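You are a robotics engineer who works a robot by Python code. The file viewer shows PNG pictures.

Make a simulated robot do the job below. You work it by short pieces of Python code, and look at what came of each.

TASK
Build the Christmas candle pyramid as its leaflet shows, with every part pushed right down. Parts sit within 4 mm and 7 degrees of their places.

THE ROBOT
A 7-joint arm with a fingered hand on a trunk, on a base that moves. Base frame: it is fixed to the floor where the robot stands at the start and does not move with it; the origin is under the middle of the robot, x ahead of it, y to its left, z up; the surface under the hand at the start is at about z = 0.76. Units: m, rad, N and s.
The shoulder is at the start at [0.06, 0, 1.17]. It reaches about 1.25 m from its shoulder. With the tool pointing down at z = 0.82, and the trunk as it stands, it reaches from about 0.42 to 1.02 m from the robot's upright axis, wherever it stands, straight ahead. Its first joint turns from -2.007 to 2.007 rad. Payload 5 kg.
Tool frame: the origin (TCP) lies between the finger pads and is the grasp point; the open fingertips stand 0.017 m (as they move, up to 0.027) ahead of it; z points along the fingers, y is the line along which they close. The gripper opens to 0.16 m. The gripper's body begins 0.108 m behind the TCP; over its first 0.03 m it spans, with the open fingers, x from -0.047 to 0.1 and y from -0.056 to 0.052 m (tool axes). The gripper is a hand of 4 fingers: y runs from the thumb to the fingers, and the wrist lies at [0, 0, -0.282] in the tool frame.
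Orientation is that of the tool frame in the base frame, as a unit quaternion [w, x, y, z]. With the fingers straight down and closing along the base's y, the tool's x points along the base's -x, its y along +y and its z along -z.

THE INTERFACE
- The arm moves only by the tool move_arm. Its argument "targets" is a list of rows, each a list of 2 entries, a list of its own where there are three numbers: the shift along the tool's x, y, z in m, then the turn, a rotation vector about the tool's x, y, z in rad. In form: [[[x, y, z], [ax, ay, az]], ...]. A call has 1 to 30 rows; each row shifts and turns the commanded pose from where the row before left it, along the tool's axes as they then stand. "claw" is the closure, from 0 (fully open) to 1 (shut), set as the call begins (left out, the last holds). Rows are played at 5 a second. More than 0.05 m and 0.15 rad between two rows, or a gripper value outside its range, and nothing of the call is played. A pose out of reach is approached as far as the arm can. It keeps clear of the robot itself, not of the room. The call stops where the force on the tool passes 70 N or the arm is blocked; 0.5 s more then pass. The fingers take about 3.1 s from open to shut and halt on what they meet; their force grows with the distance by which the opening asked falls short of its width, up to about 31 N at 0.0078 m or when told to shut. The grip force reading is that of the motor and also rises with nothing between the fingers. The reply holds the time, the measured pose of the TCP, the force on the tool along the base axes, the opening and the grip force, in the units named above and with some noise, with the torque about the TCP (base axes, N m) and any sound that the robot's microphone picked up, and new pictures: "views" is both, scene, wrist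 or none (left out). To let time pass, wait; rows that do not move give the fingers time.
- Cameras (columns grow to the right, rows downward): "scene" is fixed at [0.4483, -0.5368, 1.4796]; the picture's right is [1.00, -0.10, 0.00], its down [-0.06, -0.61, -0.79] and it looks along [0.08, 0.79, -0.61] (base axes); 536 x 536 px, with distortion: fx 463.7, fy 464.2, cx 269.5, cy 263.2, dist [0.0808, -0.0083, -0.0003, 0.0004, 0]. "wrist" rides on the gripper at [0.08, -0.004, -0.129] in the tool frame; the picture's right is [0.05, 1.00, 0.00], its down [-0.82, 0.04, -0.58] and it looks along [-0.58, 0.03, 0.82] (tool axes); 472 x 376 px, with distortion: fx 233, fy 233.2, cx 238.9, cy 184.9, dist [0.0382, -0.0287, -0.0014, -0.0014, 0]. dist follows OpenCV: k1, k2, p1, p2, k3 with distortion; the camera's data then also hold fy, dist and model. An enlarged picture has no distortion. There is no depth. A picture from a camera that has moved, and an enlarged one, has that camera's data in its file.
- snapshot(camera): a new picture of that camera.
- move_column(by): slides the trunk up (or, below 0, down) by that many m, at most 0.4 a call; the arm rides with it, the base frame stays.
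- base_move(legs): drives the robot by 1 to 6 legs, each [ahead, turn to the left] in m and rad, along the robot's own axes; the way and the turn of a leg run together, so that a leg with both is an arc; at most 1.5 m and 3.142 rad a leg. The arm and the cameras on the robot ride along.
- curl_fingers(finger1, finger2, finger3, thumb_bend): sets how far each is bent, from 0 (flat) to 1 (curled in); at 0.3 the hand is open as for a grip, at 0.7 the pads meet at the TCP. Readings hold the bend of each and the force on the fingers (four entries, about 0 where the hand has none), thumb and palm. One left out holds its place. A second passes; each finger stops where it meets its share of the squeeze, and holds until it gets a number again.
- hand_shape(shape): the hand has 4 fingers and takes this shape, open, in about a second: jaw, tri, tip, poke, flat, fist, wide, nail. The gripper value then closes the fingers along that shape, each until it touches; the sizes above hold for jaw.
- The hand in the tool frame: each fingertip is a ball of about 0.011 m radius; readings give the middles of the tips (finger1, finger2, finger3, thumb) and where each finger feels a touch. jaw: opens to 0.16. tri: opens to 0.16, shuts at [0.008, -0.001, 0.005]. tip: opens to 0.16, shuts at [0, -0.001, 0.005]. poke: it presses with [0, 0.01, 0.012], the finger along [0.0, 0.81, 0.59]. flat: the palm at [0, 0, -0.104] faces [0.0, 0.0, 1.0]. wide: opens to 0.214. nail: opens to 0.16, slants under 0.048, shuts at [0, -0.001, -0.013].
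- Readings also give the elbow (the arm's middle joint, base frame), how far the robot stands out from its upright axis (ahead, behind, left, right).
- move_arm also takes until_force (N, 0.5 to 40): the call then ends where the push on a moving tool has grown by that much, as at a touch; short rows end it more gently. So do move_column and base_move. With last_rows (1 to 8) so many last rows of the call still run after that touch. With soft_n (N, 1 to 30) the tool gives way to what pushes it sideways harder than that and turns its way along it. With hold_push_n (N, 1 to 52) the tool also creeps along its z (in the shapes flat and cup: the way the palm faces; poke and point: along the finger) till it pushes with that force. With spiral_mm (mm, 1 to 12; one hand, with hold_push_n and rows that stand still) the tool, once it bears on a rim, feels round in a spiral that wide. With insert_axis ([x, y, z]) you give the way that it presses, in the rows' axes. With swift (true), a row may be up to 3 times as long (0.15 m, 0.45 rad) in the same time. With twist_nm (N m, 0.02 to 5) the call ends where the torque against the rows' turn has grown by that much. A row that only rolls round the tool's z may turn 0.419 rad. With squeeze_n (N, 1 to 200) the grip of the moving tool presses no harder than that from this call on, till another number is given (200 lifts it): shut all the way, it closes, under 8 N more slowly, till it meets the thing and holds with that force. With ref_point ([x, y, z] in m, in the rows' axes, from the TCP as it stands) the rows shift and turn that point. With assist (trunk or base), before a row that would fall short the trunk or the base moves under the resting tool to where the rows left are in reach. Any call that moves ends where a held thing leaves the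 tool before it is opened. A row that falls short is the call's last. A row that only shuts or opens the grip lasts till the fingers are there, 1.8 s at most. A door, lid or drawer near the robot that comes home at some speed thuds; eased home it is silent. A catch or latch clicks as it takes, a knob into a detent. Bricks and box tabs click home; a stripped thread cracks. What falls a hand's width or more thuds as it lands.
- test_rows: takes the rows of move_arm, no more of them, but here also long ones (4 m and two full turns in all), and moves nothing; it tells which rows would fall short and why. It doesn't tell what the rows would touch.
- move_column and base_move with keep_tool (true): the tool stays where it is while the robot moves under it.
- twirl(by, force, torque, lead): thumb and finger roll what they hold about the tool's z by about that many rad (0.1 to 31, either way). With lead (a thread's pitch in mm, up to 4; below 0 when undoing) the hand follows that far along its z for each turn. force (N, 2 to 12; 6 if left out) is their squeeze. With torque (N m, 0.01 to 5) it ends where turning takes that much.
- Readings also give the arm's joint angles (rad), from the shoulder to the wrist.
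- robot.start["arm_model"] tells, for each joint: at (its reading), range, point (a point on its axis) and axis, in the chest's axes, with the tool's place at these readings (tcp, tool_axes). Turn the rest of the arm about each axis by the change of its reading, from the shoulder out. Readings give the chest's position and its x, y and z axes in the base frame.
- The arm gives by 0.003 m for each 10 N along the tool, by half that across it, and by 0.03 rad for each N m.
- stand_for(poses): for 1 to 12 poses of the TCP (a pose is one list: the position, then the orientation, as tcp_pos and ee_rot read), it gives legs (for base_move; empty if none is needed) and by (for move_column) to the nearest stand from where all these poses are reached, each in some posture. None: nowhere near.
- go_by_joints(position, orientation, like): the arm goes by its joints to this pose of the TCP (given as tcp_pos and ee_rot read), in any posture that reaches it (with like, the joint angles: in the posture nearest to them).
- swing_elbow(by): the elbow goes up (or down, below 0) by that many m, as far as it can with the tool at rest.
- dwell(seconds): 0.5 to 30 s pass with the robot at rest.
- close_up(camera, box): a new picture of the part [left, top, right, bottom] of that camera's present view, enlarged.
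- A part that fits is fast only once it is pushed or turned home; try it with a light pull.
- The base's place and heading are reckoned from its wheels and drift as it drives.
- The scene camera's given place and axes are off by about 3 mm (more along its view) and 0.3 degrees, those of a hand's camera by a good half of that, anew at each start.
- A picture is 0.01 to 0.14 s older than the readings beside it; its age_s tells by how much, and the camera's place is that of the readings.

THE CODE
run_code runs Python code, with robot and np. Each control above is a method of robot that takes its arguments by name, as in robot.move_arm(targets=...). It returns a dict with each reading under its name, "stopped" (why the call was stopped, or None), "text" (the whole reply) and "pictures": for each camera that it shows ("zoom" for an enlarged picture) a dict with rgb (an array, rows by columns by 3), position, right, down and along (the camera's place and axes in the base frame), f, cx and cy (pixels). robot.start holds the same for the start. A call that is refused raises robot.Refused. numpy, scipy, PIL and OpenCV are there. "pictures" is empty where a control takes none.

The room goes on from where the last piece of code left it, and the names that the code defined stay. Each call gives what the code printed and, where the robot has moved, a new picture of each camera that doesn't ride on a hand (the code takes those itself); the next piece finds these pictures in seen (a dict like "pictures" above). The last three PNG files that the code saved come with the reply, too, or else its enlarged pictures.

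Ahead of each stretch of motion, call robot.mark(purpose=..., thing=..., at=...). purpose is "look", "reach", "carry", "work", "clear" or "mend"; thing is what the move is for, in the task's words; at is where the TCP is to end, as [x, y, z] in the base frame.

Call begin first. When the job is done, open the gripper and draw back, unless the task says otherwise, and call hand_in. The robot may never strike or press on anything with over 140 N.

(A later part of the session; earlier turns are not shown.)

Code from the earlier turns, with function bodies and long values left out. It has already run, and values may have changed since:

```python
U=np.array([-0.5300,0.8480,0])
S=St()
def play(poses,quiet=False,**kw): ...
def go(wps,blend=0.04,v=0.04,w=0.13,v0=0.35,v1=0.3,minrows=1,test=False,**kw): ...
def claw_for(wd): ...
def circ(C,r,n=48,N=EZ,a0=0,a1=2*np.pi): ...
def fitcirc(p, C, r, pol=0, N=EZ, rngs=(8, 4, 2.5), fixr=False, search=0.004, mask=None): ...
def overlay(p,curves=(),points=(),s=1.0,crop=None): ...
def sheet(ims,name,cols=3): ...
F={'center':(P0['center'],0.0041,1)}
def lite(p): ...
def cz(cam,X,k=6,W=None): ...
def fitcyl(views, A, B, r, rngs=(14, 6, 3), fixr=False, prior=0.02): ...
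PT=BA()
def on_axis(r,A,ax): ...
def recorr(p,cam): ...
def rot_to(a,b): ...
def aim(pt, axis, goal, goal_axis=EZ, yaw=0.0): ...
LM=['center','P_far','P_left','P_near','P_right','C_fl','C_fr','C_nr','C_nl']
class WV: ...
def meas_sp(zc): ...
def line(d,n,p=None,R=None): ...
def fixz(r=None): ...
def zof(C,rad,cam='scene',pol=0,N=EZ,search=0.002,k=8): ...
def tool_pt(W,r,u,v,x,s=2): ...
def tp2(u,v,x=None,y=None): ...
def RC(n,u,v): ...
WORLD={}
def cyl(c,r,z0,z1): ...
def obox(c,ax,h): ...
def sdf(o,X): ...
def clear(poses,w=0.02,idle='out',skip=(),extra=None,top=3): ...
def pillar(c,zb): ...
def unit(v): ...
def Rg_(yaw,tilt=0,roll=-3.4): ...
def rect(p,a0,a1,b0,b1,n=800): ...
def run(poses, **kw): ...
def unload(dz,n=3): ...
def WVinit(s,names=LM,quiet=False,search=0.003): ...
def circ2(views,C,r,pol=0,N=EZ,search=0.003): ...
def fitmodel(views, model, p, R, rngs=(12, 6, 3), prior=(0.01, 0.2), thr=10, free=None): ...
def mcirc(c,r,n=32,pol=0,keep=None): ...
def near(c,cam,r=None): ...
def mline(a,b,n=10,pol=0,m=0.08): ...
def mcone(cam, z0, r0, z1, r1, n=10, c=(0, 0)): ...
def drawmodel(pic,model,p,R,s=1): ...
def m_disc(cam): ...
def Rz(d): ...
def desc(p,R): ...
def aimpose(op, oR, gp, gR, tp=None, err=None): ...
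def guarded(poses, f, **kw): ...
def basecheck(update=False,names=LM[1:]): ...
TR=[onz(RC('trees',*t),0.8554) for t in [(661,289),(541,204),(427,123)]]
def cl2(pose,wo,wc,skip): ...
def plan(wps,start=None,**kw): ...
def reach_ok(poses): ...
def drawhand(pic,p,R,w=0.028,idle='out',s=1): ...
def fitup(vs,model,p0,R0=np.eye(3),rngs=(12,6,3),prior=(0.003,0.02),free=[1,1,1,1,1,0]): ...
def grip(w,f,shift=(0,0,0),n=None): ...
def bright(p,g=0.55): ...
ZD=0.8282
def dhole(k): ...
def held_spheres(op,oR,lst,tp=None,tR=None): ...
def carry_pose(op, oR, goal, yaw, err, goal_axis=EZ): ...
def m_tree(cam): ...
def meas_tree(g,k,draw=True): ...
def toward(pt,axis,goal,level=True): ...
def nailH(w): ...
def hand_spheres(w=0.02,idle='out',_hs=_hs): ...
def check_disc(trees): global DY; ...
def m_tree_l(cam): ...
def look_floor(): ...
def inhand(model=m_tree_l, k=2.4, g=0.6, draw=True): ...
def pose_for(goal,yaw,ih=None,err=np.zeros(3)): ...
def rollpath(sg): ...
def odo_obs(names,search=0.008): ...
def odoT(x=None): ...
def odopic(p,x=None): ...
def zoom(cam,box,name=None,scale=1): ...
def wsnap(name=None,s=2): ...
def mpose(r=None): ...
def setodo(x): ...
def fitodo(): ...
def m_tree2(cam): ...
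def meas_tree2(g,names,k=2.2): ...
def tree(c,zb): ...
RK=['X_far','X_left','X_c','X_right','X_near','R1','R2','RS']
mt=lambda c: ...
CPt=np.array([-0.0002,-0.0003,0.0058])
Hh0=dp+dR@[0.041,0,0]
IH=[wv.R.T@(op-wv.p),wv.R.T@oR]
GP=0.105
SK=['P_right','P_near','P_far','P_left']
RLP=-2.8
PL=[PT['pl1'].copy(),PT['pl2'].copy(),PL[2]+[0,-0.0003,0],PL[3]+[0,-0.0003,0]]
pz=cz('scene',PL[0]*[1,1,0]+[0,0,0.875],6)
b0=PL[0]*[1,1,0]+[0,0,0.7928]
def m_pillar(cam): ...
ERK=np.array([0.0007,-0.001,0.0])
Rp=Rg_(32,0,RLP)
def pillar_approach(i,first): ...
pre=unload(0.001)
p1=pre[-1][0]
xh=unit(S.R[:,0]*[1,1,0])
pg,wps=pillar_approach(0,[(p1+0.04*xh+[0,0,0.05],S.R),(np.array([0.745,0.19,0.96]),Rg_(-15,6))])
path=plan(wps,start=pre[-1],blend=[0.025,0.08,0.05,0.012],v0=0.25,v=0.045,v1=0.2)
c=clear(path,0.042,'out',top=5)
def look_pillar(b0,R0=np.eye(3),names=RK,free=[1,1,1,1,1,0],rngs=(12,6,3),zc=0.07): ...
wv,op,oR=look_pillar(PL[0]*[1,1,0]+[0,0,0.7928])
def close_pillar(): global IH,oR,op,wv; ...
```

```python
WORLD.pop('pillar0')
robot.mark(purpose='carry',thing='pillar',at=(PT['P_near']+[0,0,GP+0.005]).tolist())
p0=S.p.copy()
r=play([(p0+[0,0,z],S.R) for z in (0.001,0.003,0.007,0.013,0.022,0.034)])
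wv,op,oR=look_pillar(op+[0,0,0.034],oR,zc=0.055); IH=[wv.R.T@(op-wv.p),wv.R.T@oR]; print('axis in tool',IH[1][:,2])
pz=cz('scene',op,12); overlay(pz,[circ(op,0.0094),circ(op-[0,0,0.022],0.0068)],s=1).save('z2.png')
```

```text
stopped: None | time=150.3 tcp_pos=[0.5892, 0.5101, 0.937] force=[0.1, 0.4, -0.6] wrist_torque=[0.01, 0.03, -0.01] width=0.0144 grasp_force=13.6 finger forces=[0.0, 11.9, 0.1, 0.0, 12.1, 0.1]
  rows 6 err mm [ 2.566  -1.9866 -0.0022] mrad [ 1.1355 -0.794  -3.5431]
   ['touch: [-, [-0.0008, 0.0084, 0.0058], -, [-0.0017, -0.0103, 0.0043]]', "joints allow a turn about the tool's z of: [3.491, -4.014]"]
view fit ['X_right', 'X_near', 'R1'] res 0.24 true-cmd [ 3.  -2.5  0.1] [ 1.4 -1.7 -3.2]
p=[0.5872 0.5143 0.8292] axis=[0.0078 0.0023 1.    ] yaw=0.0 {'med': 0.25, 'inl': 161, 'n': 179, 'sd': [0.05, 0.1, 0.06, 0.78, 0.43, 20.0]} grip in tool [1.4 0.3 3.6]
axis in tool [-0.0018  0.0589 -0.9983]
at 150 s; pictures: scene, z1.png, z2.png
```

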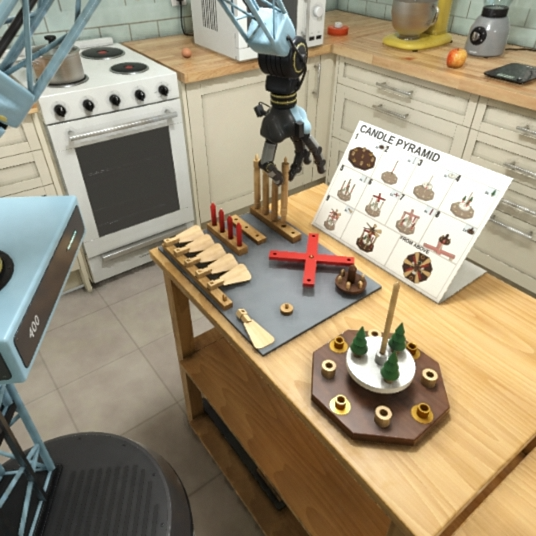

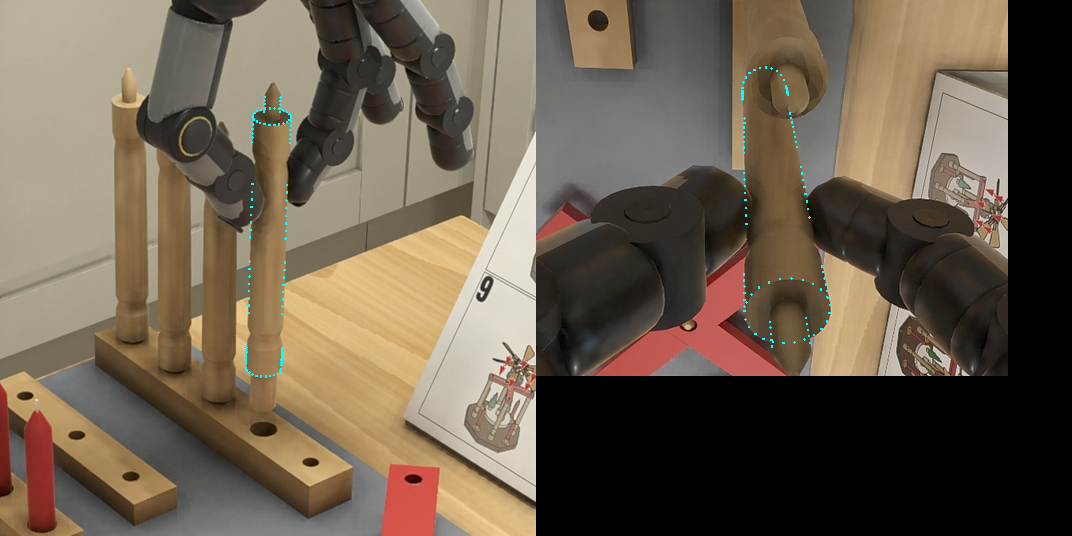

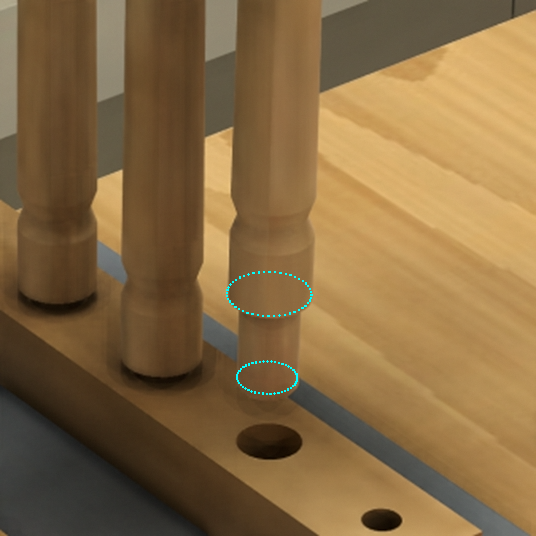

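```python
ft=np.array(r['fingertips']); pz=bright(cz('scene',wv.p+[0,0,0.01],11),0.6); cs=[]
for t,rad in [(ft[1],0.0107),(ft[3],0.0122)]:
    c=wv.p+wv.R@t; cs.append(circ(c,rad,32,N=unit(c-pz['position'])))
pw=bright(wv.z(wv.p,3),0.5); cw=[]
for t,rad in [(ft[1],0.0107),(ft[3],0.0122)]:
    c=wv.p+wv.R@t; cw.append(circ(c,rad,32,N=unit(c-pw['position'])))
sheet([overlay(pz,cs+[circ(op+0.144*oR[:,2],0.0094)],s=1.3),overlay(pw,cw+[circ(op+0.144*oR[:,2],0.0094)],[op+0.1626*oR[:,2]],s=1.6)],'z1.png'); print(ft,wv.x*1000)
```

```text
[[ 0.0304  0.1006  0.003 ]
 [ 0.0001  0.0165  0.0061]
 [-0.0299  0.0954  0.0039]
 [-0.0008 -0.0198  0.0036]] [-0.1057  0.5406  0.2898  0.2709 -0.9543 -0.2142]
at 150 s; pictures: z1.png
```

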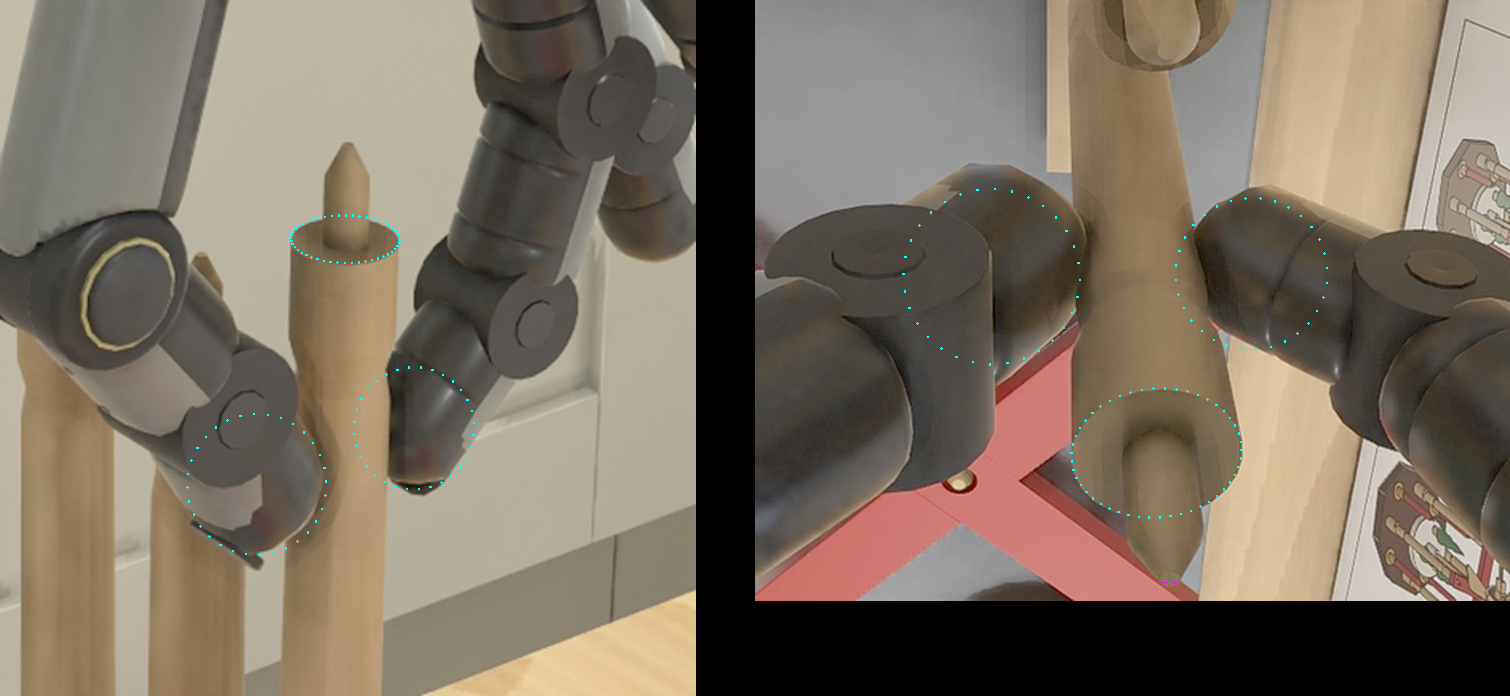

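```python
PLEN=0.0235
PS=[(0,0,z,0.0095) for z in np.arange(-0.015,0.16,0.015)]
def heldS(lst): return np.array([[*(IH[0]+IH[1]@np.array(l[:3])),l[3],8] for l in lst])
EB=np.array([0.0008,-0.001,0.0])
def m_pillar_pin(cam): return m_pillar(cam)+mcone(cam,-0.021,0.0068,-0.004,0.0068,10)
def hover_pillar(k,b0,R0=np.eye(3),rngs=(15,8,4,3),draw=True):
    wv=WV(LM); vs=[bright(cz('scene',b0+[0,0,0.055],4.5),0.8),bright(wv.z(b0+[0,0,0.08],2.4),0.7),bright(cz('scene',b0+[0,0,-0.005],9),0.8)]
    op,oR,q=fitmodel(vs,m_pillar_pin,b0,R0,rngs=rngs,prior=(0.003,0.05),thr=5,free=[1,1,1,1,1,0]); print(desc(op,oR),q,'grip in tool',np.round(1000*wv.R.T@(op+GP*oR[:,2]-wv.p),1))
    print('pin tip - hole',1000*(op-PLEN*oR[:,2]-PT[k]),'shoulder',1000*(op-PT[k]))
    if draw: sheet([drawmodel(v,m_pillar_pin,op,oR) for v in vs],'z1.png')
    return wv,op,oR
k='P_near'; g=PT[k]+[0,0,PLEN+0.009]
pP,RP=pose_for(g,20,err=EB); p0=S.p.copy()
path=plan([(p0+[0.005,-0.015,0.06],S.R),(np.array([0.58,0.15,1.045]),RP),(pP+[-0.035,-0.005,0.09],RP),(pP+[0,0,0.03],RP),(pP,RP)],blend=[0.04,0.1,0.05,0.02],v=0.045,v0=0.4)
c=clear(path,0.02,'both',extra=heldS(PS),skip=['racks'],top=5); print(len(path),c,clear([(pP-[0,0,0.033],RP)],0.036,'both'))
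assert c[0][0]>6
r=play(path)
if not r['stopped']: wv,op,oR=hover_pillar(k,g)
```

```text
19 [(8.1, 'sockets', 'held', 18), (16.4, 'spindle', 'idle', 14), (19.7, 'disc', 'held', 18), (22.6, 'pillar1', 'held', 0), (24.8, 'ptree2', 'held', 18)] [(24.6, 'ptree2', 'f2tip', 0), (26.0, 'spindle', 'idle', 0), (42.7, 'ptree0', 'idle', 0)]
stopped: None | time=154.5 tcp_pos=[0.6829, -0.0945, 0.9449] force=[-0.8, 0.0, 0.0] wrist_torque=[-0.01, 0.01, -0.02] width=0.0143 grasp_force=14.3 finger forces=[0.1, 11.7, 0.0, 0.0, 11.7, 0.1]
  rows 19 err mm [ 1.994  -2.4579  0.3238] mrad [-3.4333  4.1024  0.9122]
   ['touch: [-, [-0.0017, 0.0091, 0.0055], -, [-0.0009, -0.0104, 0.0042]]', "joints allow a turn about the tool's z of: [4.363, -3.491]"]
view fit ['P_right', 'C_nr', 'C_nl'] res 0.02 true-cmd [ 1.3 -3.3 -0.4] [-3.9  4.9 -0.8]
p=[ 0.6837 -0.0912  0.8367] axis=[0.0085 0.0046 1.    ] yaw=-0.0 {'med': 0.57, 'inl': 199, 'n': 282, 'sd': [0.03, 0.05, 0.06, 0.43, 0.26, 20.0]} grip in tool [0.3 0.9 3.1]
pin tip - hole [ 0.2496 -3.7297  9.0757] shoulder [ 0.4503 -3.6225 32.5746]
at 154 s; pictures: scene, z1.png
```

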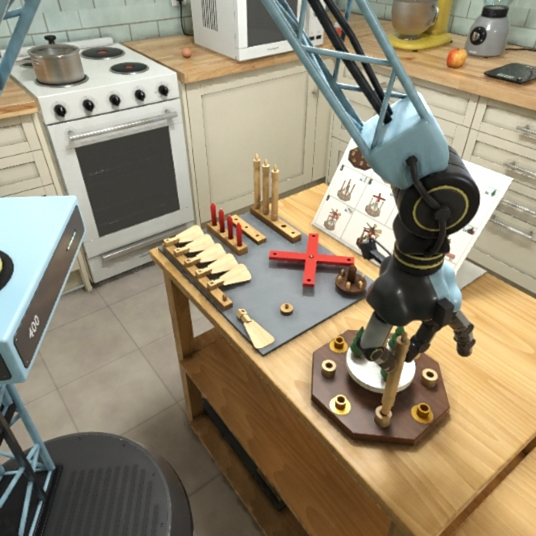

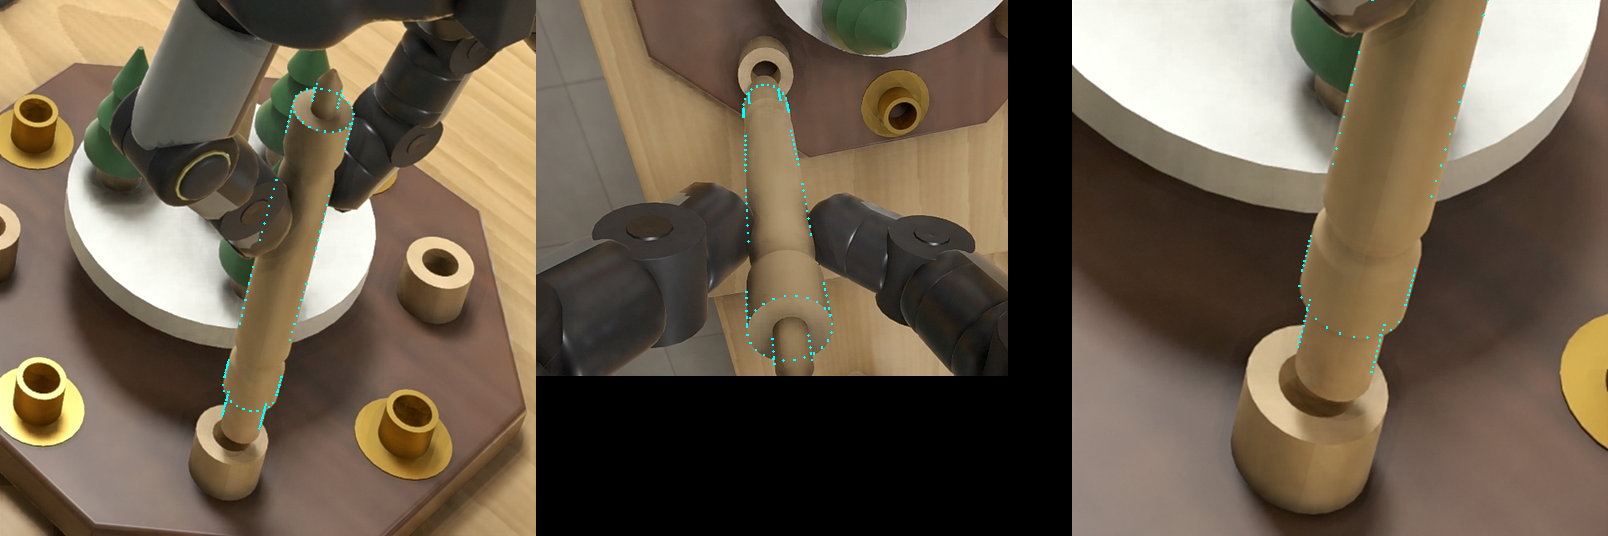

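```python
def m_pillar_pin(cam): return m_pillar(cam)+mcone(cam,-0.020,0.00695,-0.004,0.00695,10)
def insert_pillar(k,f=10):
    global wv,op,oR
    r=go([toward(op-PLEN*oR[:,2],oR[:,2],PT[k]+[0,0,0.002])],minrows=2,quiet=True)
    wv,op,oR=hover_pillar(k,PT[k]+[0,0,PLEN+0.002],draw=False,rngs=(8,4,3))
    d=op-PLEN*oR[:,2]-PT[k]
    if np.hypot(*d[:2])>0.0015: print('too far off'); return
    p1=S.p-d*[1,1,0]-[0,0,0.0008]; S.e=wv.err.copy()
    r=guarded([(p1,S.R)]+line([0,0,-(PLEN+d[2]+0.007)],9,p1),f); S.e=np.zeros(3)
    dz=mpose()[0][2]+wv.err[2]*0-wv.p[2]
    wv,op,oR=hover_pillar(k,op+[0,0,dz]-d*[1,1,0],rngs=(12,8,4,3)); return r
r=insert_pillar('P_near')
```

```text
view fit ['P_right', 'C_nr', 'C_nl'] res 0.02 true-cmd [ 1.  -2.2  1. ] [ 1.7  6.2 -0.1]
p=[ 0.6836 -0.087   0.8302] axis=[-0.0003 -0.0023  1.    ] yaw=-0.0 {'med': 0.49, 'inl': 209, 'n': 291, 'sd': [0.02, 0.04, 0.05, 0.39, 0.22, 20.0]} grip in tool [-0.6  1.1  4. ]
pin tip - hole [0.3077 0.6227 2.5432] shoulder [ 0.3017  0.5687 26.0432]
stopped: stopped in row 10: the force on the tool changed by as much as was asked; the commanded pose now lies on the row's line, as far along as the tool got | time=157.7 tcp_pos=[0.682, -0.0909, 0.9126] force=[0.1, -0.2, -0.9] wrist_torque=[0.04, 0.01, 0.01] width=0.0149 grasp_force=14.0 finger forces=[0.1, 12.0, 0.0, 0.1, 11.8, 0.0]
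  rows 10 err mm [ 2.7584 -1.3685  8.9471] mrad [ 1.8927  5.749  -0.0044]
   ['touch: [-, [-0.0016, 0.0096, 0.0043], -, [-0.0019, -0.0093, 0.0035]]', "joints allow a turn about the tool's z of: [4.363, -3.491]", "stopped in row 10: the force on the tool changed by as much as was asked; the commanded pose now lies on the row's line, as far along as the tool got"]
  cmd now [ 0.6807 -0.0856  0.9122] t -1.17
view fit ['P_right', 'C_nr', 'C_nl'] res 0.04 true-cmd [ 1.7 -1.8  0.3] [ 1.7  6.5 -0.7]
p=[ 0.6831 -0.0879  0.8077] axis=[ 0.0053 -0.0231  0.9997] yaw=0.0 {'med': 0.43, 'inl': 188, 'n': 268, 'sd': [0.03, 0.04, 0.04, 0.38, 0.24, 20.0]} grip in tool [-3.2  0.2 -0.1]
pin tip - hole [ -0.2648   0.2002 -19.9439] shoulder [-0.1412 -0.3436  3.5495]
at 158 s; pictures: scene, z1.png
```

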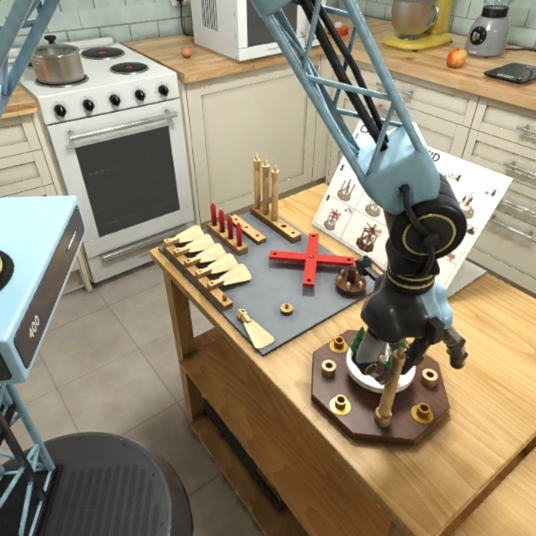

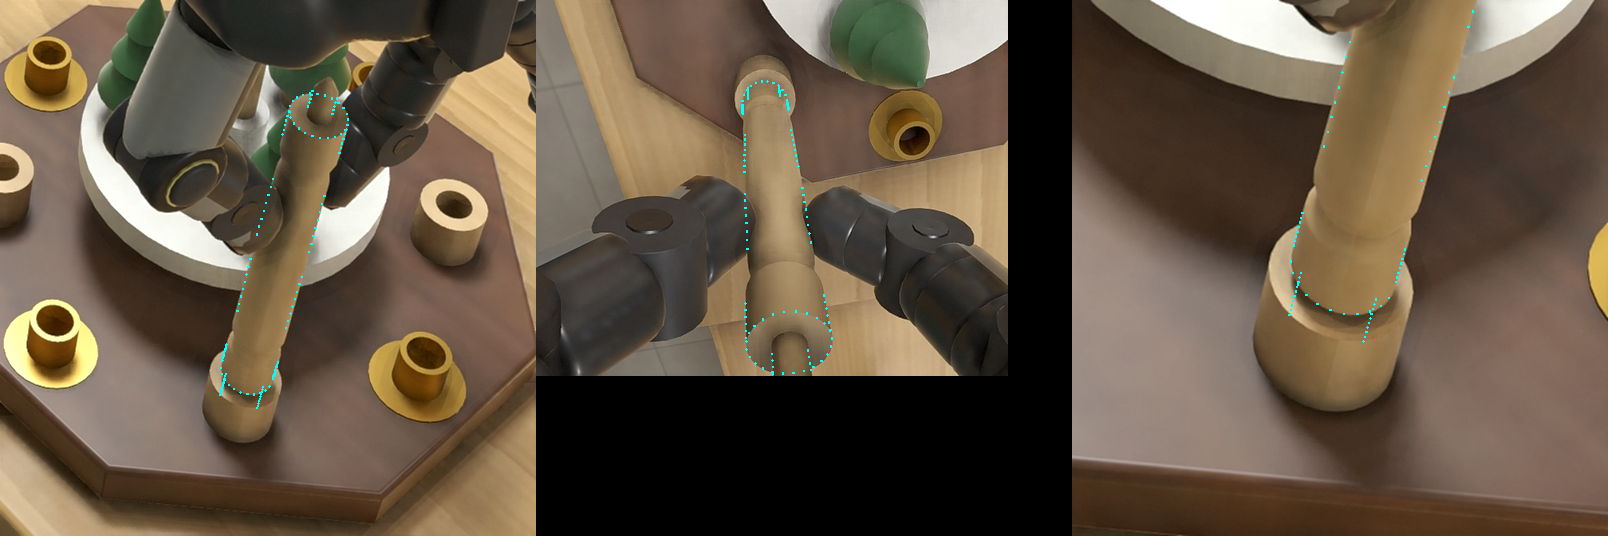

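```python
robot.mark(purpose='work',thing='pillar',at=(PT['P_near']+[0,0,0.163]).tolist())
top=PT['P_near']+[0,-0.001,0.0035+0.144+0.0155]
pt_=top-S.R@np.array([0.001,0,0.005])-np.array([0.0015,-0.002,0.0003])
pre=[(S.p,S.R)]*2
r=play(pre+plan([(pt_,S.R)],v=0.02),claw=claw_for(0.028))
wv,op,oR=hover_pillar('P_near',PT['P_near']+[0,0,0.0035],rngs=(12,8,4,3))
print('pin top in tool',1000*wv.R.T@(op+0.1595*oR[:,2]-wv.p))
```

```text
stopped: None | time=160.5 tcp_pos=[0.6812, -0.0929, 0.974] force=[0.0, 0.7, 0.8] wrist_torque=[-0.01, -0.01, -0.02] width=0.0278 grasp_force=0.0 finger forces=[0.1, 0.1, 0.1, 0.0, 0.0, 0.0]
  rows 7 err mm [ 0.9334 -1.3282  2.7763] mrad [-3.6753  4.7545 -0.1956]
   ["joints allow a turn about the tool's z of: [4.363, -3.491]"]
view fit ['P_right', 'C_nr', 'C_nl'] res 0.03 true-cmd [-0.2 -2.7  2. ] [-4.4  5.5  0.4]
p=[ 0.6832 -0.0873  0.8061] axis=[0.002  0.0009 1.    ] yaw=-0.0 {'med': 0.41, 'inl': 200, 'n': 287, 'sd': [0.03, 0.04, 0.06, 0.42, 0.27, 20.0]} grip in tool [ 2.5 -1.1 62.8]
pin tip - hole [ -0.1432   0.2777 -21.5144] shoulder [-0.0955  0.299   1.9855]
pin top in tool [2.3948 2.3942 8.3919]
at 160 s; pictures: scene, z1.png
```

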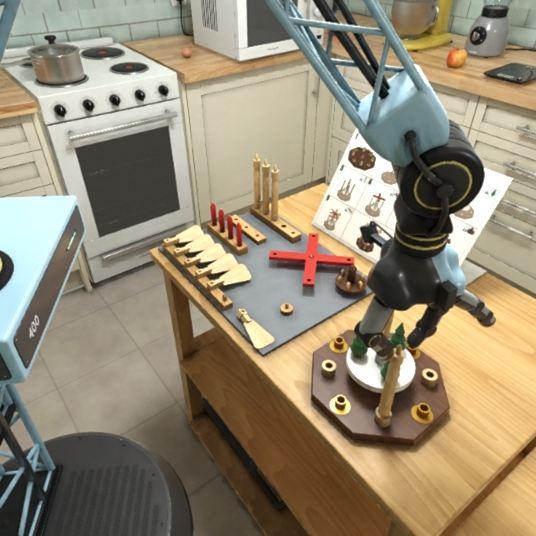

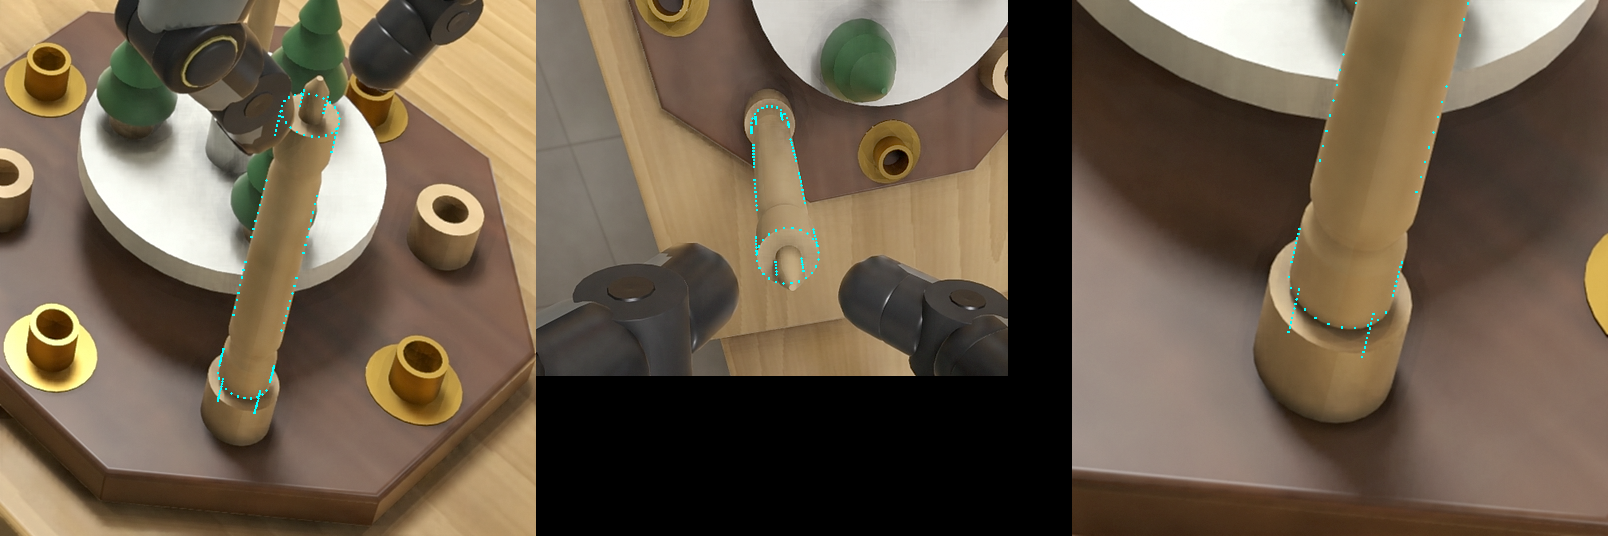

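```python
sh=wv.R@np.array([0.0015,0.0024,0]); sh[2]=-0.0035
r=grip(0.002,12,sh,n=4)
S.e=wv.err.copy(); r=guarded(line([0,0,-0.014],7),20); S.e=np.zeros(3)
wv,op,oR=hover_pillar('P_near',PT['P_near']+[0,0,0.002],rngs=(12,8,4,3))
```

```text
stopped: None | time=161.8 tcp_pos=[0.6834, -0.0913, 0.9701] force=[0.0, 0.3, 0.6] wrist_torque=[0.01, 0.01, 0.0] width=0.0018 grasp_force=11.5 finger forces=[0.1, 1.8, 0.0, 0.1, 1.7, 0.0]
  rows 4 err mm [ 1.3888 -1.9478  2.3763] mrad [0.1565 6.8744 2.7414]
   ['mean force: [0.06, 0.03, 0.56]', 'touch: [-, [-0.0003, 0.0026, 0.008], -, [0.0002, -0.0048, 0.0079]]', "joints allow a turn about the tool's z of: [4.363, -3.491]"]
stopped: None | time=163.3 tcp_pos=[0.6854, -0.0922, 0.9629] force=[1.0, 0.5, 19.2] wrist_torque=[0.06, -0.08, 0.0] width=0.0047 grasp_force=11.9 finger forces=[0.1, 21.6, 0.0, 0.0, 16.7, 0.0]
  rows 7 err mm [ 3.3929 -2.8387  9.1763] mrad [-1.1351 -1.9725  2.5976]
   ['touch: [-, [0.0014, 0.0042, 0.0105], -, [0.0025, -0.0046, 0.0059]]', "joints allow a turn about the tool's z of: [4.363, -3.491]"]
view fit ['P_right', 'C_nr', 'C_nl'] res 0.03 true-cmd [ 1.7 -3.3  9.1] [-1.5 -1.   3.4]
p=[ 0.6834 -0.087   0.8059] axis=[0.0083 0.0137 0.9999] yaw=-0.0 {'med': 0.61, 'inl': 159, 'n': 252, 'sd': [0.03, 0.06, 0.08, 0.64, 0.4, 20.0]} grip in tool [ 3.4 -3.4 52.5]
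pin tip - hole [ -0.0389   0.288  -21.7718] shoulder [0.1555 0.6091 1.7252]
at 163 s; pictures: scene, z1.png
```

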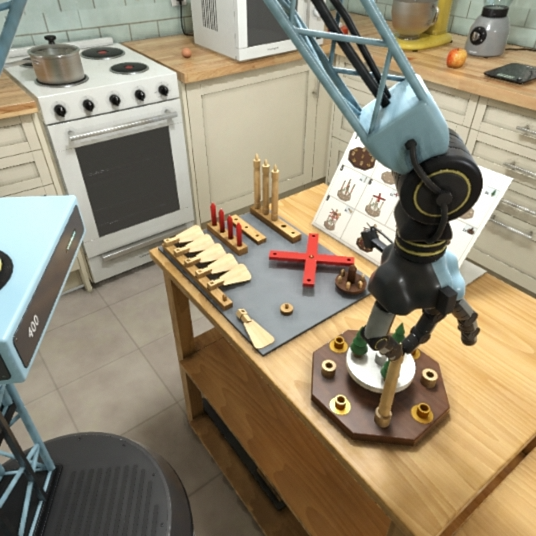

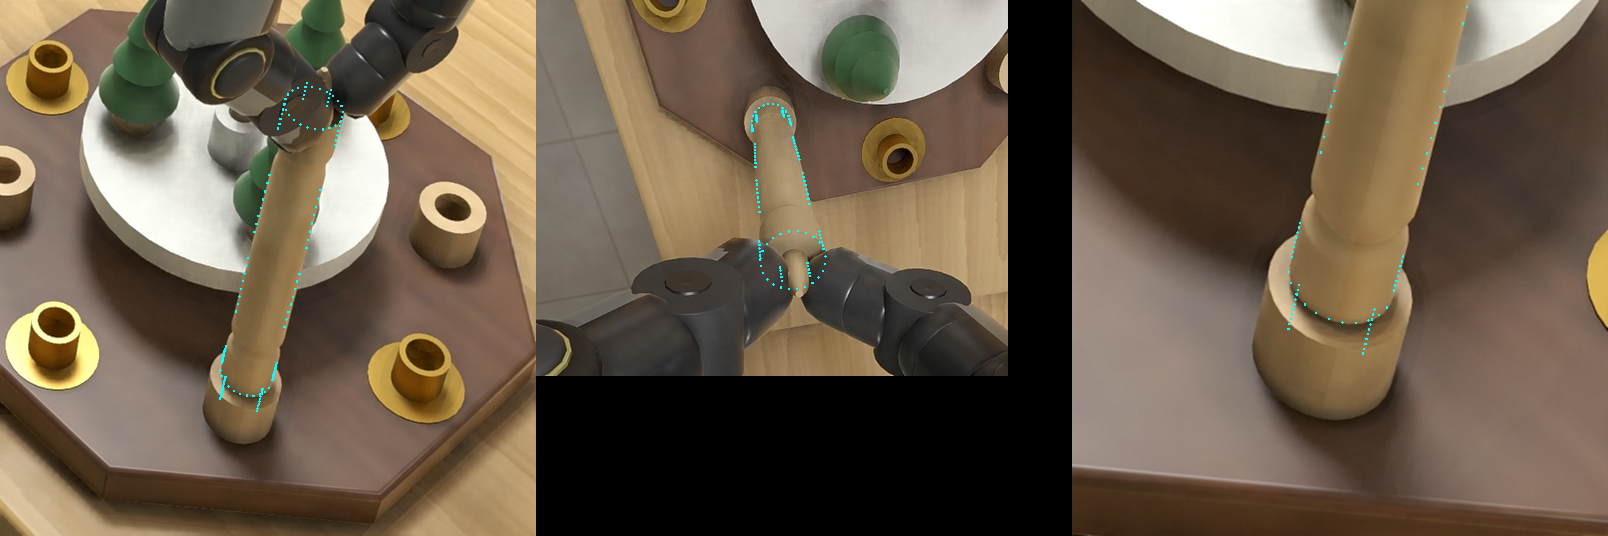

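```python
WORLD['ppP_near']=pillar(PT['P_near'],0.8061)
ERK=np.array([0.0024,-0.0016,0.0]); EB=np.array([0.0012,-0.0022,0.0003])
def fetch_pillar(i,pre,first,blend,wopen=0.038):
    global wv,op,oR,IH
    pg,wps=pillar_approach(i,first)
    path=plan(wps,start=pre[-1],blend=blend+[0.05,0.012],v0=0.3,v=0.045,v1=0.2)
    c=clear(path,wopen,'out',top=4); print(len(path),c); assert c[0][0]>4
    robot.mark(purpose='clear',thing='pillar',at=pre[-1][0].tolist())
    r=play(pre,claw=claw_for(wopen),quiet=True)
    robot.mark(purpose='reach',thing='pillar',at=pg.tolist())
    r=play(path); assert not r['stopped']
    wv,op,oR=look_pillar(PL[i]*[1,1,0]+[0,0,0.7935])
    # the pillar's place is known from the rack; centre on it, a little toward the camera side as the touches taught
    d=(PL[i]+[0,0,0]-wv.p-wv.R@(CPt+[0.0012,0,0]))*[1,1,0]; print('shift',1000*d); assert np.linalg.norm(d)<0.005
    r=grip(0.004,14,d if np.linalg.norm(d)>0.0005 else np.zeros(3),n=6)
    wv,op,oR=look_pillar(op,oR); IH=[wv.R.T@(op-wv.p),wv.R.T@oR]
    t=r['touch']; assert t[1] is not None and t[3] is not None and abs(t[1][0]+t[3][0])<0.0042
    WORLD.pop(f'pillar{i}'); return r
pre=unload(0.011,3); p1=pre[-1][0]
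pre=line([0,0,0.016],3)
p1=pre[-1][0]
r=fetch_pillar(1,pre,[(p1+[-0.005,0,0.035],S.R),(np.array([0.59,-0.02,1.055]),S.R),(np.array([0.58,0.28,1.0]),Rp)],[0.02,0.06,0.1])
```

```text
19 [(5.9, 'pillar1', 'f2tip', 18), (17.7, 'ppP_near', 'f2tip', 0), (24.9, 'pillar2', 'f2tip', 18), (41.2, 'spindle', 'idle', 2)]
stopped: None | time=168.7 tcp_pos=[0.5675, 0.5457, 0.9056] force=[0.0, 0.8, 0.5] wrist_torque=[-0.03, 0.02, 0.02] width=0.0373 grasp_force=0.1 finger forces=[0.1, 0.0, 0.0, 0.1, 0.1, 0.0]
  rows 19 err mm [ 1.8287 -0.7258  2.5978] mrad [-3.154   3.8552 -3.5721]
   ["joints allow a turn about the tool's z of: [3.491, -4.014]"]
view fit ['X_c', 'X_right', 'X_near', 'R1', 'R2'] res 0.25 true-cmd [1.9 0.3 3.1] [-1.7  2.7 -5. ]
p=[0.5667 0.5481 0.7935] axis=[0.0011 0.0016 1.    ] yaw=0.0 {'med': 0.28, 'inl': 158, 'n': 167, 'sd': [0.05, 0.14, 0.06, 1.13, 0.46, 20.0]} grip in tool [-2.  -0.9  8.2]
shift [ 1.1188 -2.9127  0.    ]
stopped: None | time=170.3 tcp_pos=[0.5679, 0.5421, 0.9052] force=[-0.3, 0.8, 0.1] wrist_torque=[-0.02, -0.02, -0.03] width=0.0135 grasp_force=14.1 finger forces=[0.0, 12.8, 0.0, 0.0, 12.4, 0.0]
  rows 6 err mm [ 1.1264 -1.4112  2.1978] mrad [-0.5026  4.6201 -0.7841]
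   ['mean force: [-0.03, 0.05, 0.02]', 'touch: [-, [0.0016, 0.0069, 0.0068], -, [0.0025, -0.0107, 0.0044]]', "joints allow a turn about the tool's z of: [3.491, -4.014]"]
view fit ['X_c', 'X_right', 'X_near', 'R1', 'R2'] res 0.26 true-cmd [ 0.6 -2.7  2.6] [ 0.4  3.6 -2.6]
p=[0.5662 0.5477 0.7942] axis=[-0.0112 -0.0016  0.9999] yaw=-0.0 {'med': 0.27, 'inl': 160, 'n': 179, 'sd': [0.05, 0.13, 0.06, 0.97, 0.4, 20.0]} grip in tool [3.3 0.6 7. ]
at 170 s; pictures: scene, z1.png
```

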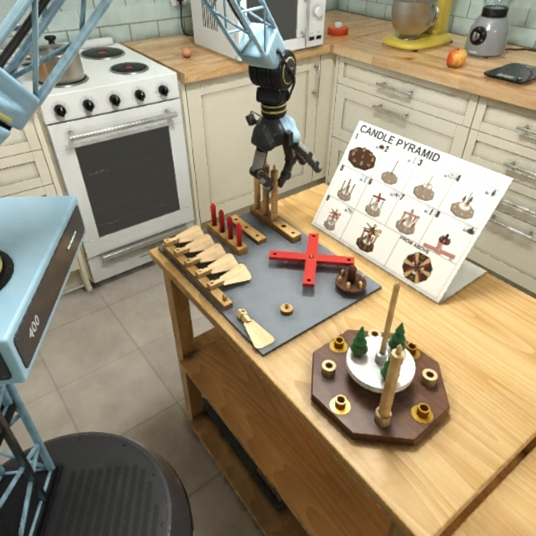

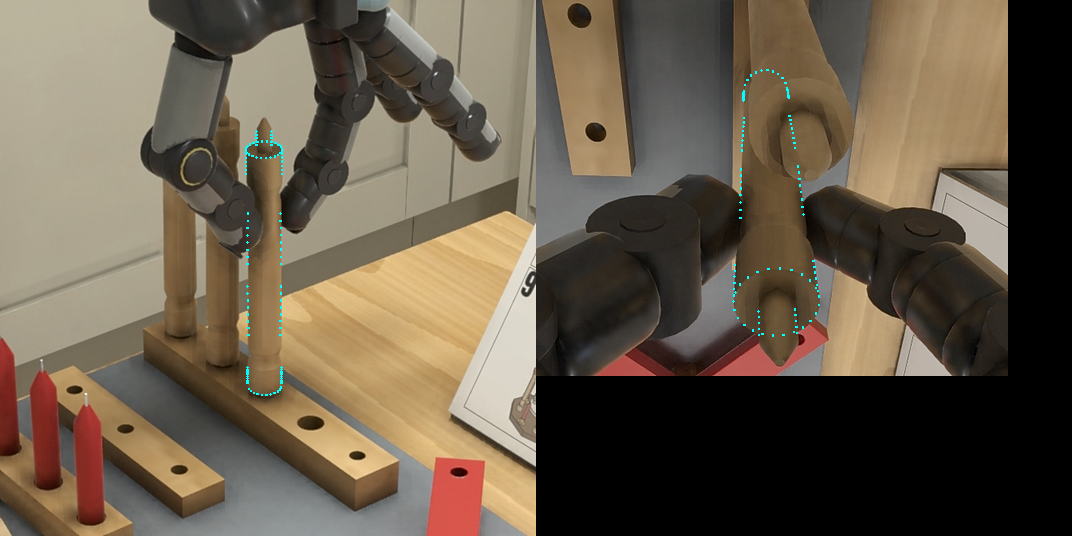

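```python
for n in ['X_far','X_left','X_c','X_right','X_near','R1','R2','RS']:
    C,r_,pol=F[n]; C2,r2,e,sh=fitcirc(cz('scene',C,8),C,r_,pol); print(n,np.round(1000*(C2-C),2),round(1000*r2,2),sh)
    if sh>0.85: F[n]=(C2,r_,pol)
C=TR[0]*[1,1,0]+[0,0,0.7832]; C2,r2,e,sh=fitcirc(cz('scene',C,8),C,0.0046,1); F['R0']=(C2,0.0046,1); print(C2-C,sh); RK.append('R0')
sh=wv.R@np.array([0.0033,0.0003,0]); sh[2]=0
p0=S.p.copy()
r=play([(p0,S.R),(p0+0.5*sh,S.R),(p0+sh,S.R)],claw=claw_for(0.023),quiet=True)
wv,op,oR=look_pillar(PL[1]*[1,1,0]+[0,0,0.7935])
r=grip(0.004,14)
wv,op,oR=look_pillar(op,oR); IH=[wv.R.T@(op-wv.p),wv.R.T@oR]
```

```text
X_far [ 0.07 -0.16  0.  ] 4.52 1.0
X_left [ 0.02 -0.34  0.  ] 4.53 1.0
X_c [ 0.02 -0.23  0.  ] 5.69 1.0
X_right [ 0.   -0.08  0.  ] 4.55 1.0
X_near [-0.1  -0.07  0.  ] 4.57 1.0
R1 [-0.    0.02  0.  ] 4.65 1.0
R2 [-0. -0.  0.] 4.62 1.0
RS [-0. -0.  0.] 4.41 1.0
[-0.0001  0.0001  0.    ] 1.0
view fit ['X_c', 'X_right', 'X_near', 'R1', 'R2', 'R0'] res 0.23 true-cmd [ 1.7 -1.9  1. ] [ 0.6  3.1 -2.5]
p=[0.5666 0.5477 0.7933] axis=[-0.0008  0.0024  1.    ] yaw=-0.0 {'med': 0.21, 'inl': 155, 'n': 174, 'sd': [0.05, 0.12, 0.05, 0.92, 0.43, 20.0]} grip in tool [-0.5  0.4  6.4]
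stopped: None | time=173.5 tcp_pos=[0.5669, 0.5445, 0.9037] force=[0.1, -1.0, 0.1] wrist_torque=[-0.02, 0.02, 0.0] width=0.0129 grasp_force=13.8 finger forces=[0.0, 13.6, 0.0, 0.0, 13.7, 0.0]
  rows 1 err mm [ 1.6023 -1.9771  0.6978] mrad [-0.5026  4.6201 -0.7841]
   ['mean force: [-0.01, 0.08, 0.46]', 'touch: [-, [-0.0013, 0.0091, 0.0054], -, [-0.001, -0.01, 0.0038]]', "joints allow a turn about the tool's z of: [3.491, -4.014]"]
view fit ['X_c', 'X_right', 'X_near', 'R1', 'R2', 'R0'] res 0.23 true-cmd [ 1.9 -2.1  0.9] [ 0.8  3.  -2.5]
p=[0.5666 0.5475 0.7939] axis=[0.0037 0.0055 1.    ] yaw=0.0 {'med': 0.2, 'inl': 158, 'n': 170, 'sd': [0.05, 0.11, 0.05, 0.83, 0.45, 20.0]} grip in tool [-0.4  0.9  5.6]
at 173 s; pictures: scene, z1.png
```

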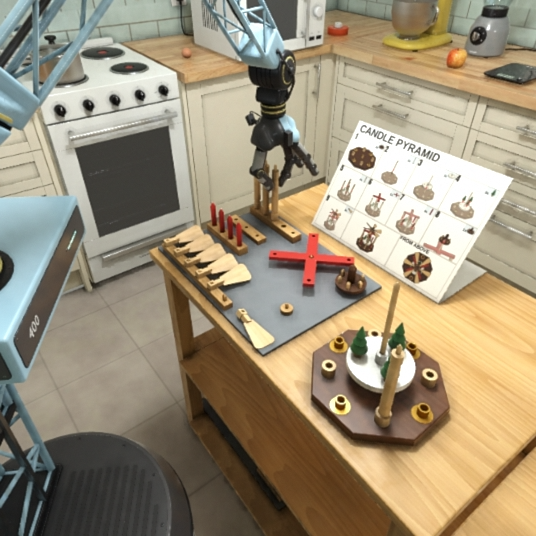

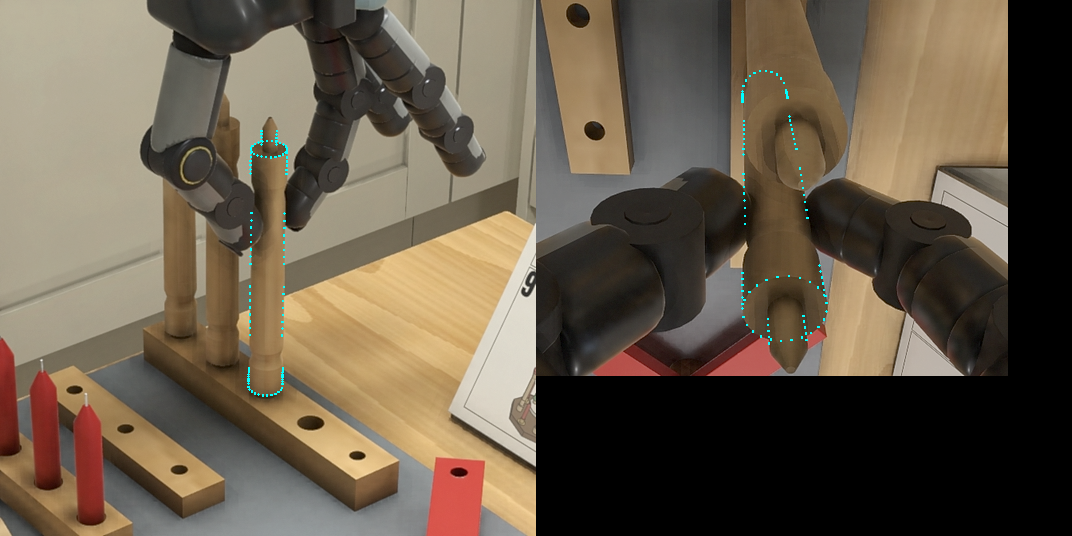

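```python
PICK_OFF=S.p+S.R@np.array([-0.0013,0.0006,0])-PL[1]*[1,1,0]-[0,0,0.0005]; print(PICK_OFF)
def carry_pillar(k,yaw,via,blend):
    global wv,op,oR
    g=PT[k]+[0,0,PLEN+0.008]; pP,RP=pose_for(g,yaw,err=EB); p0=S.p.copy()
    path=plan([(p0+[0,0,0.03],S.R),(p0+[0.004,-0.008,0.095],S.R)]+via(pP,RP)+[(pP+[0,0,0.025],RP),(pP,RP)],blend=[0.01,0.04]+blend+[0.015],v=0.045,v0=0.1)
    c=clear(path[3:],0.02,'both',extra=heldS(PS),skip=['racks'],top=4); c2=clear([(pP-[0,0,0.032],RP)],0.036,'both',top=2); print(len(path),c,c2)
    assert c[0][0]>6 and c2[0][0]>8
    robot.mark(purpose='carry',thing='pillar',at=(pP-[0,0,0.03]).tolist())
    r=play(path); assert not r['stopped']
    wv,op,oR=hover_pillar(k,g)
def insert_pillar(k,f=5):
    global wv,op,oR
    r=go([toward(op-PLEN*oR[:,2],oR[:,2],PT[k]+[0,0,0.002])],minrows=2,quiet=True)
    wv,op,oR=hover_pillar(k,PT[k]+[0,0,PLEN+0.002],draw=False,rngs=(8,4,3))
    d=op-PLEN*oR[:,2]-PT[k]
    if np.hypot(*d[:2])>0.0015: print('too far off'); return
    p1=S.p-d*[1,1,0]-[0,0,0.0008]; S.e=wv.err.copy()
    r=guarded([(p1,S.R)]+line([0,0,-(PLEN+d[2]+0.003)],9,p1),f); S.e=np.zeros(3)
    dz=mpose()[0][2]-wv.p[2]
    wv,op,oR=hover_pillar(k,op+[0,0,dz+0.001]-d*[1,1,0],rngs=(12,8,4,3)); return r
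carry_pillar('P_right',45,lambda pP,RP:[(np.array([0.76,0.22,1.0]),RP),(pP+[0.02,0.04,0.06],RP)],[0.1,0.04])
r=insert_pillar('P_right')
```

```text
[-0.0017  0.001   0.9031]
19 [(6.8, 'sockets', 'held', 15), (18.9, 'disc', 'held', 15), (28.8, 'base', 'held', 15), (29.8, 'hub', 'held', 6)] [(20.2, 'spindle', 'palm', 0), (39.5, 'ppP_near', 'thumb', 0)]
stopped: None | time=177.8 tcp_pos=[0.7873, -0.0206, 0.9442] force=[-0.3, -0.1, -0.2] wrist_torque=[-0.05, 0.0, -0.01] width=0.0128 grasp_force=13.9 finger forces=[0.0, 13.4, 0.0, 0.0, 13.3, 0.0]
  rows 19 err mm [ 1.677  -0.7841 -1.0597] mrad [-2.875   5.2608 -0.4548]
   ['touch: [-, [-0.0007, 0.0093, 0.0062], -, [-0.0014, -0.0096, 0.0044]]', "joints allow a turn about the tool's z of: [4.538, -2.967]"]
view fit ['C_fr', 'C_nr'] res 0.03 true-cmd [ 0.4 -1.2 -1.6] [-3.4  6.2  0.8]
p=[ 0.7888 -0.0186  0.8349] axis=[ 0.0081 -0.0018  1.    ] yaw=0.0 {'med': 0.46, 'inl': 189, 'n': 250, 'sd': [0.03, 0.05, 0.06, 0.43, 0.31, 20.0]} grip in tool [-3.2  0.   4.4]
pin tip - hole [-0.5698 -1.4987  7.2532] shoulder [-0.3783 -1.5404 30.7524]
view fit ['C_fr', 'C_nr'] res 0.04 true-cmd [ 0.9 -2.3 -1.7] [-2.   5.6 -1.4]
p=[ 0.7889 -0.0161  0.8299] axis=[-0.0009 -0.0002  1.    ] yaw=0.0 {'med': 0.45, 'inl': 175, 'n': 251, 'sd': [0.03, 0.04, 0.05, 0.42, 0.3, 20.0]} grip in tool [-1.3  0.9  4. ]
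pin tip - hole [-0.1676  0.878   2.3011] shoulder [-0.1883  0.8736 25.8011]
stopped: stopped in row 10: the force on the tool changed by as much as was asked; the commanded pose now lies on the row's line, as far along as the tool got | time=181.3 tcp_pos=[0.787, -0.0193, 0.9157] force=[-0.1, -0.4, 0.9] wrist_torque=[0.03, 0.03, -0.02] width=0.0128 grasp_force=14.0 finger forces=[0.0, 13.7, 0.0, 0.0, 13.7, 0.0]
  rows 10 err mm [ 1.7165 -0.3423  5.3136] mrad [-2.2892  5.256  -0.6555]
   ['touch: [-, [-0.0012, 0.0088, 0.0066], -, [-0.0006, -0.0096, 0.0044]]', "joints allow a turn about the tool's z of: [4.538, -2.967]", "stopped in row 10: the force on the tool changed by as much as was asked; the commanded pose now lies on the row's line, as far along as the tool got"]
  cmd now [ 0.7865 -0.0145  0.918 ] t -1.19
view fit ['C_fr', 'C_nr'] res 0.03 true-cmd [-1.1 -2.2 -2.1] [-2.4  6.3 -1.9]
p=[ 0.7892 -0.017   0.8061] axis=[0.0003 0.0019 1.    ] yaw=-0.0 {'med': 0.49, 'inl': 159, 'n': 233, 'sd': [0.04, 0.05, 0.06, 0.46, 0.4, 20.0]} grip in tool [-2.8  2.4  5. ]
pin tip - hole [  0.037    0.0079 -21.5584] shoulder [0.0444 0.0522 1.9416]
at 181 s; pictures: scene, z1.png
```

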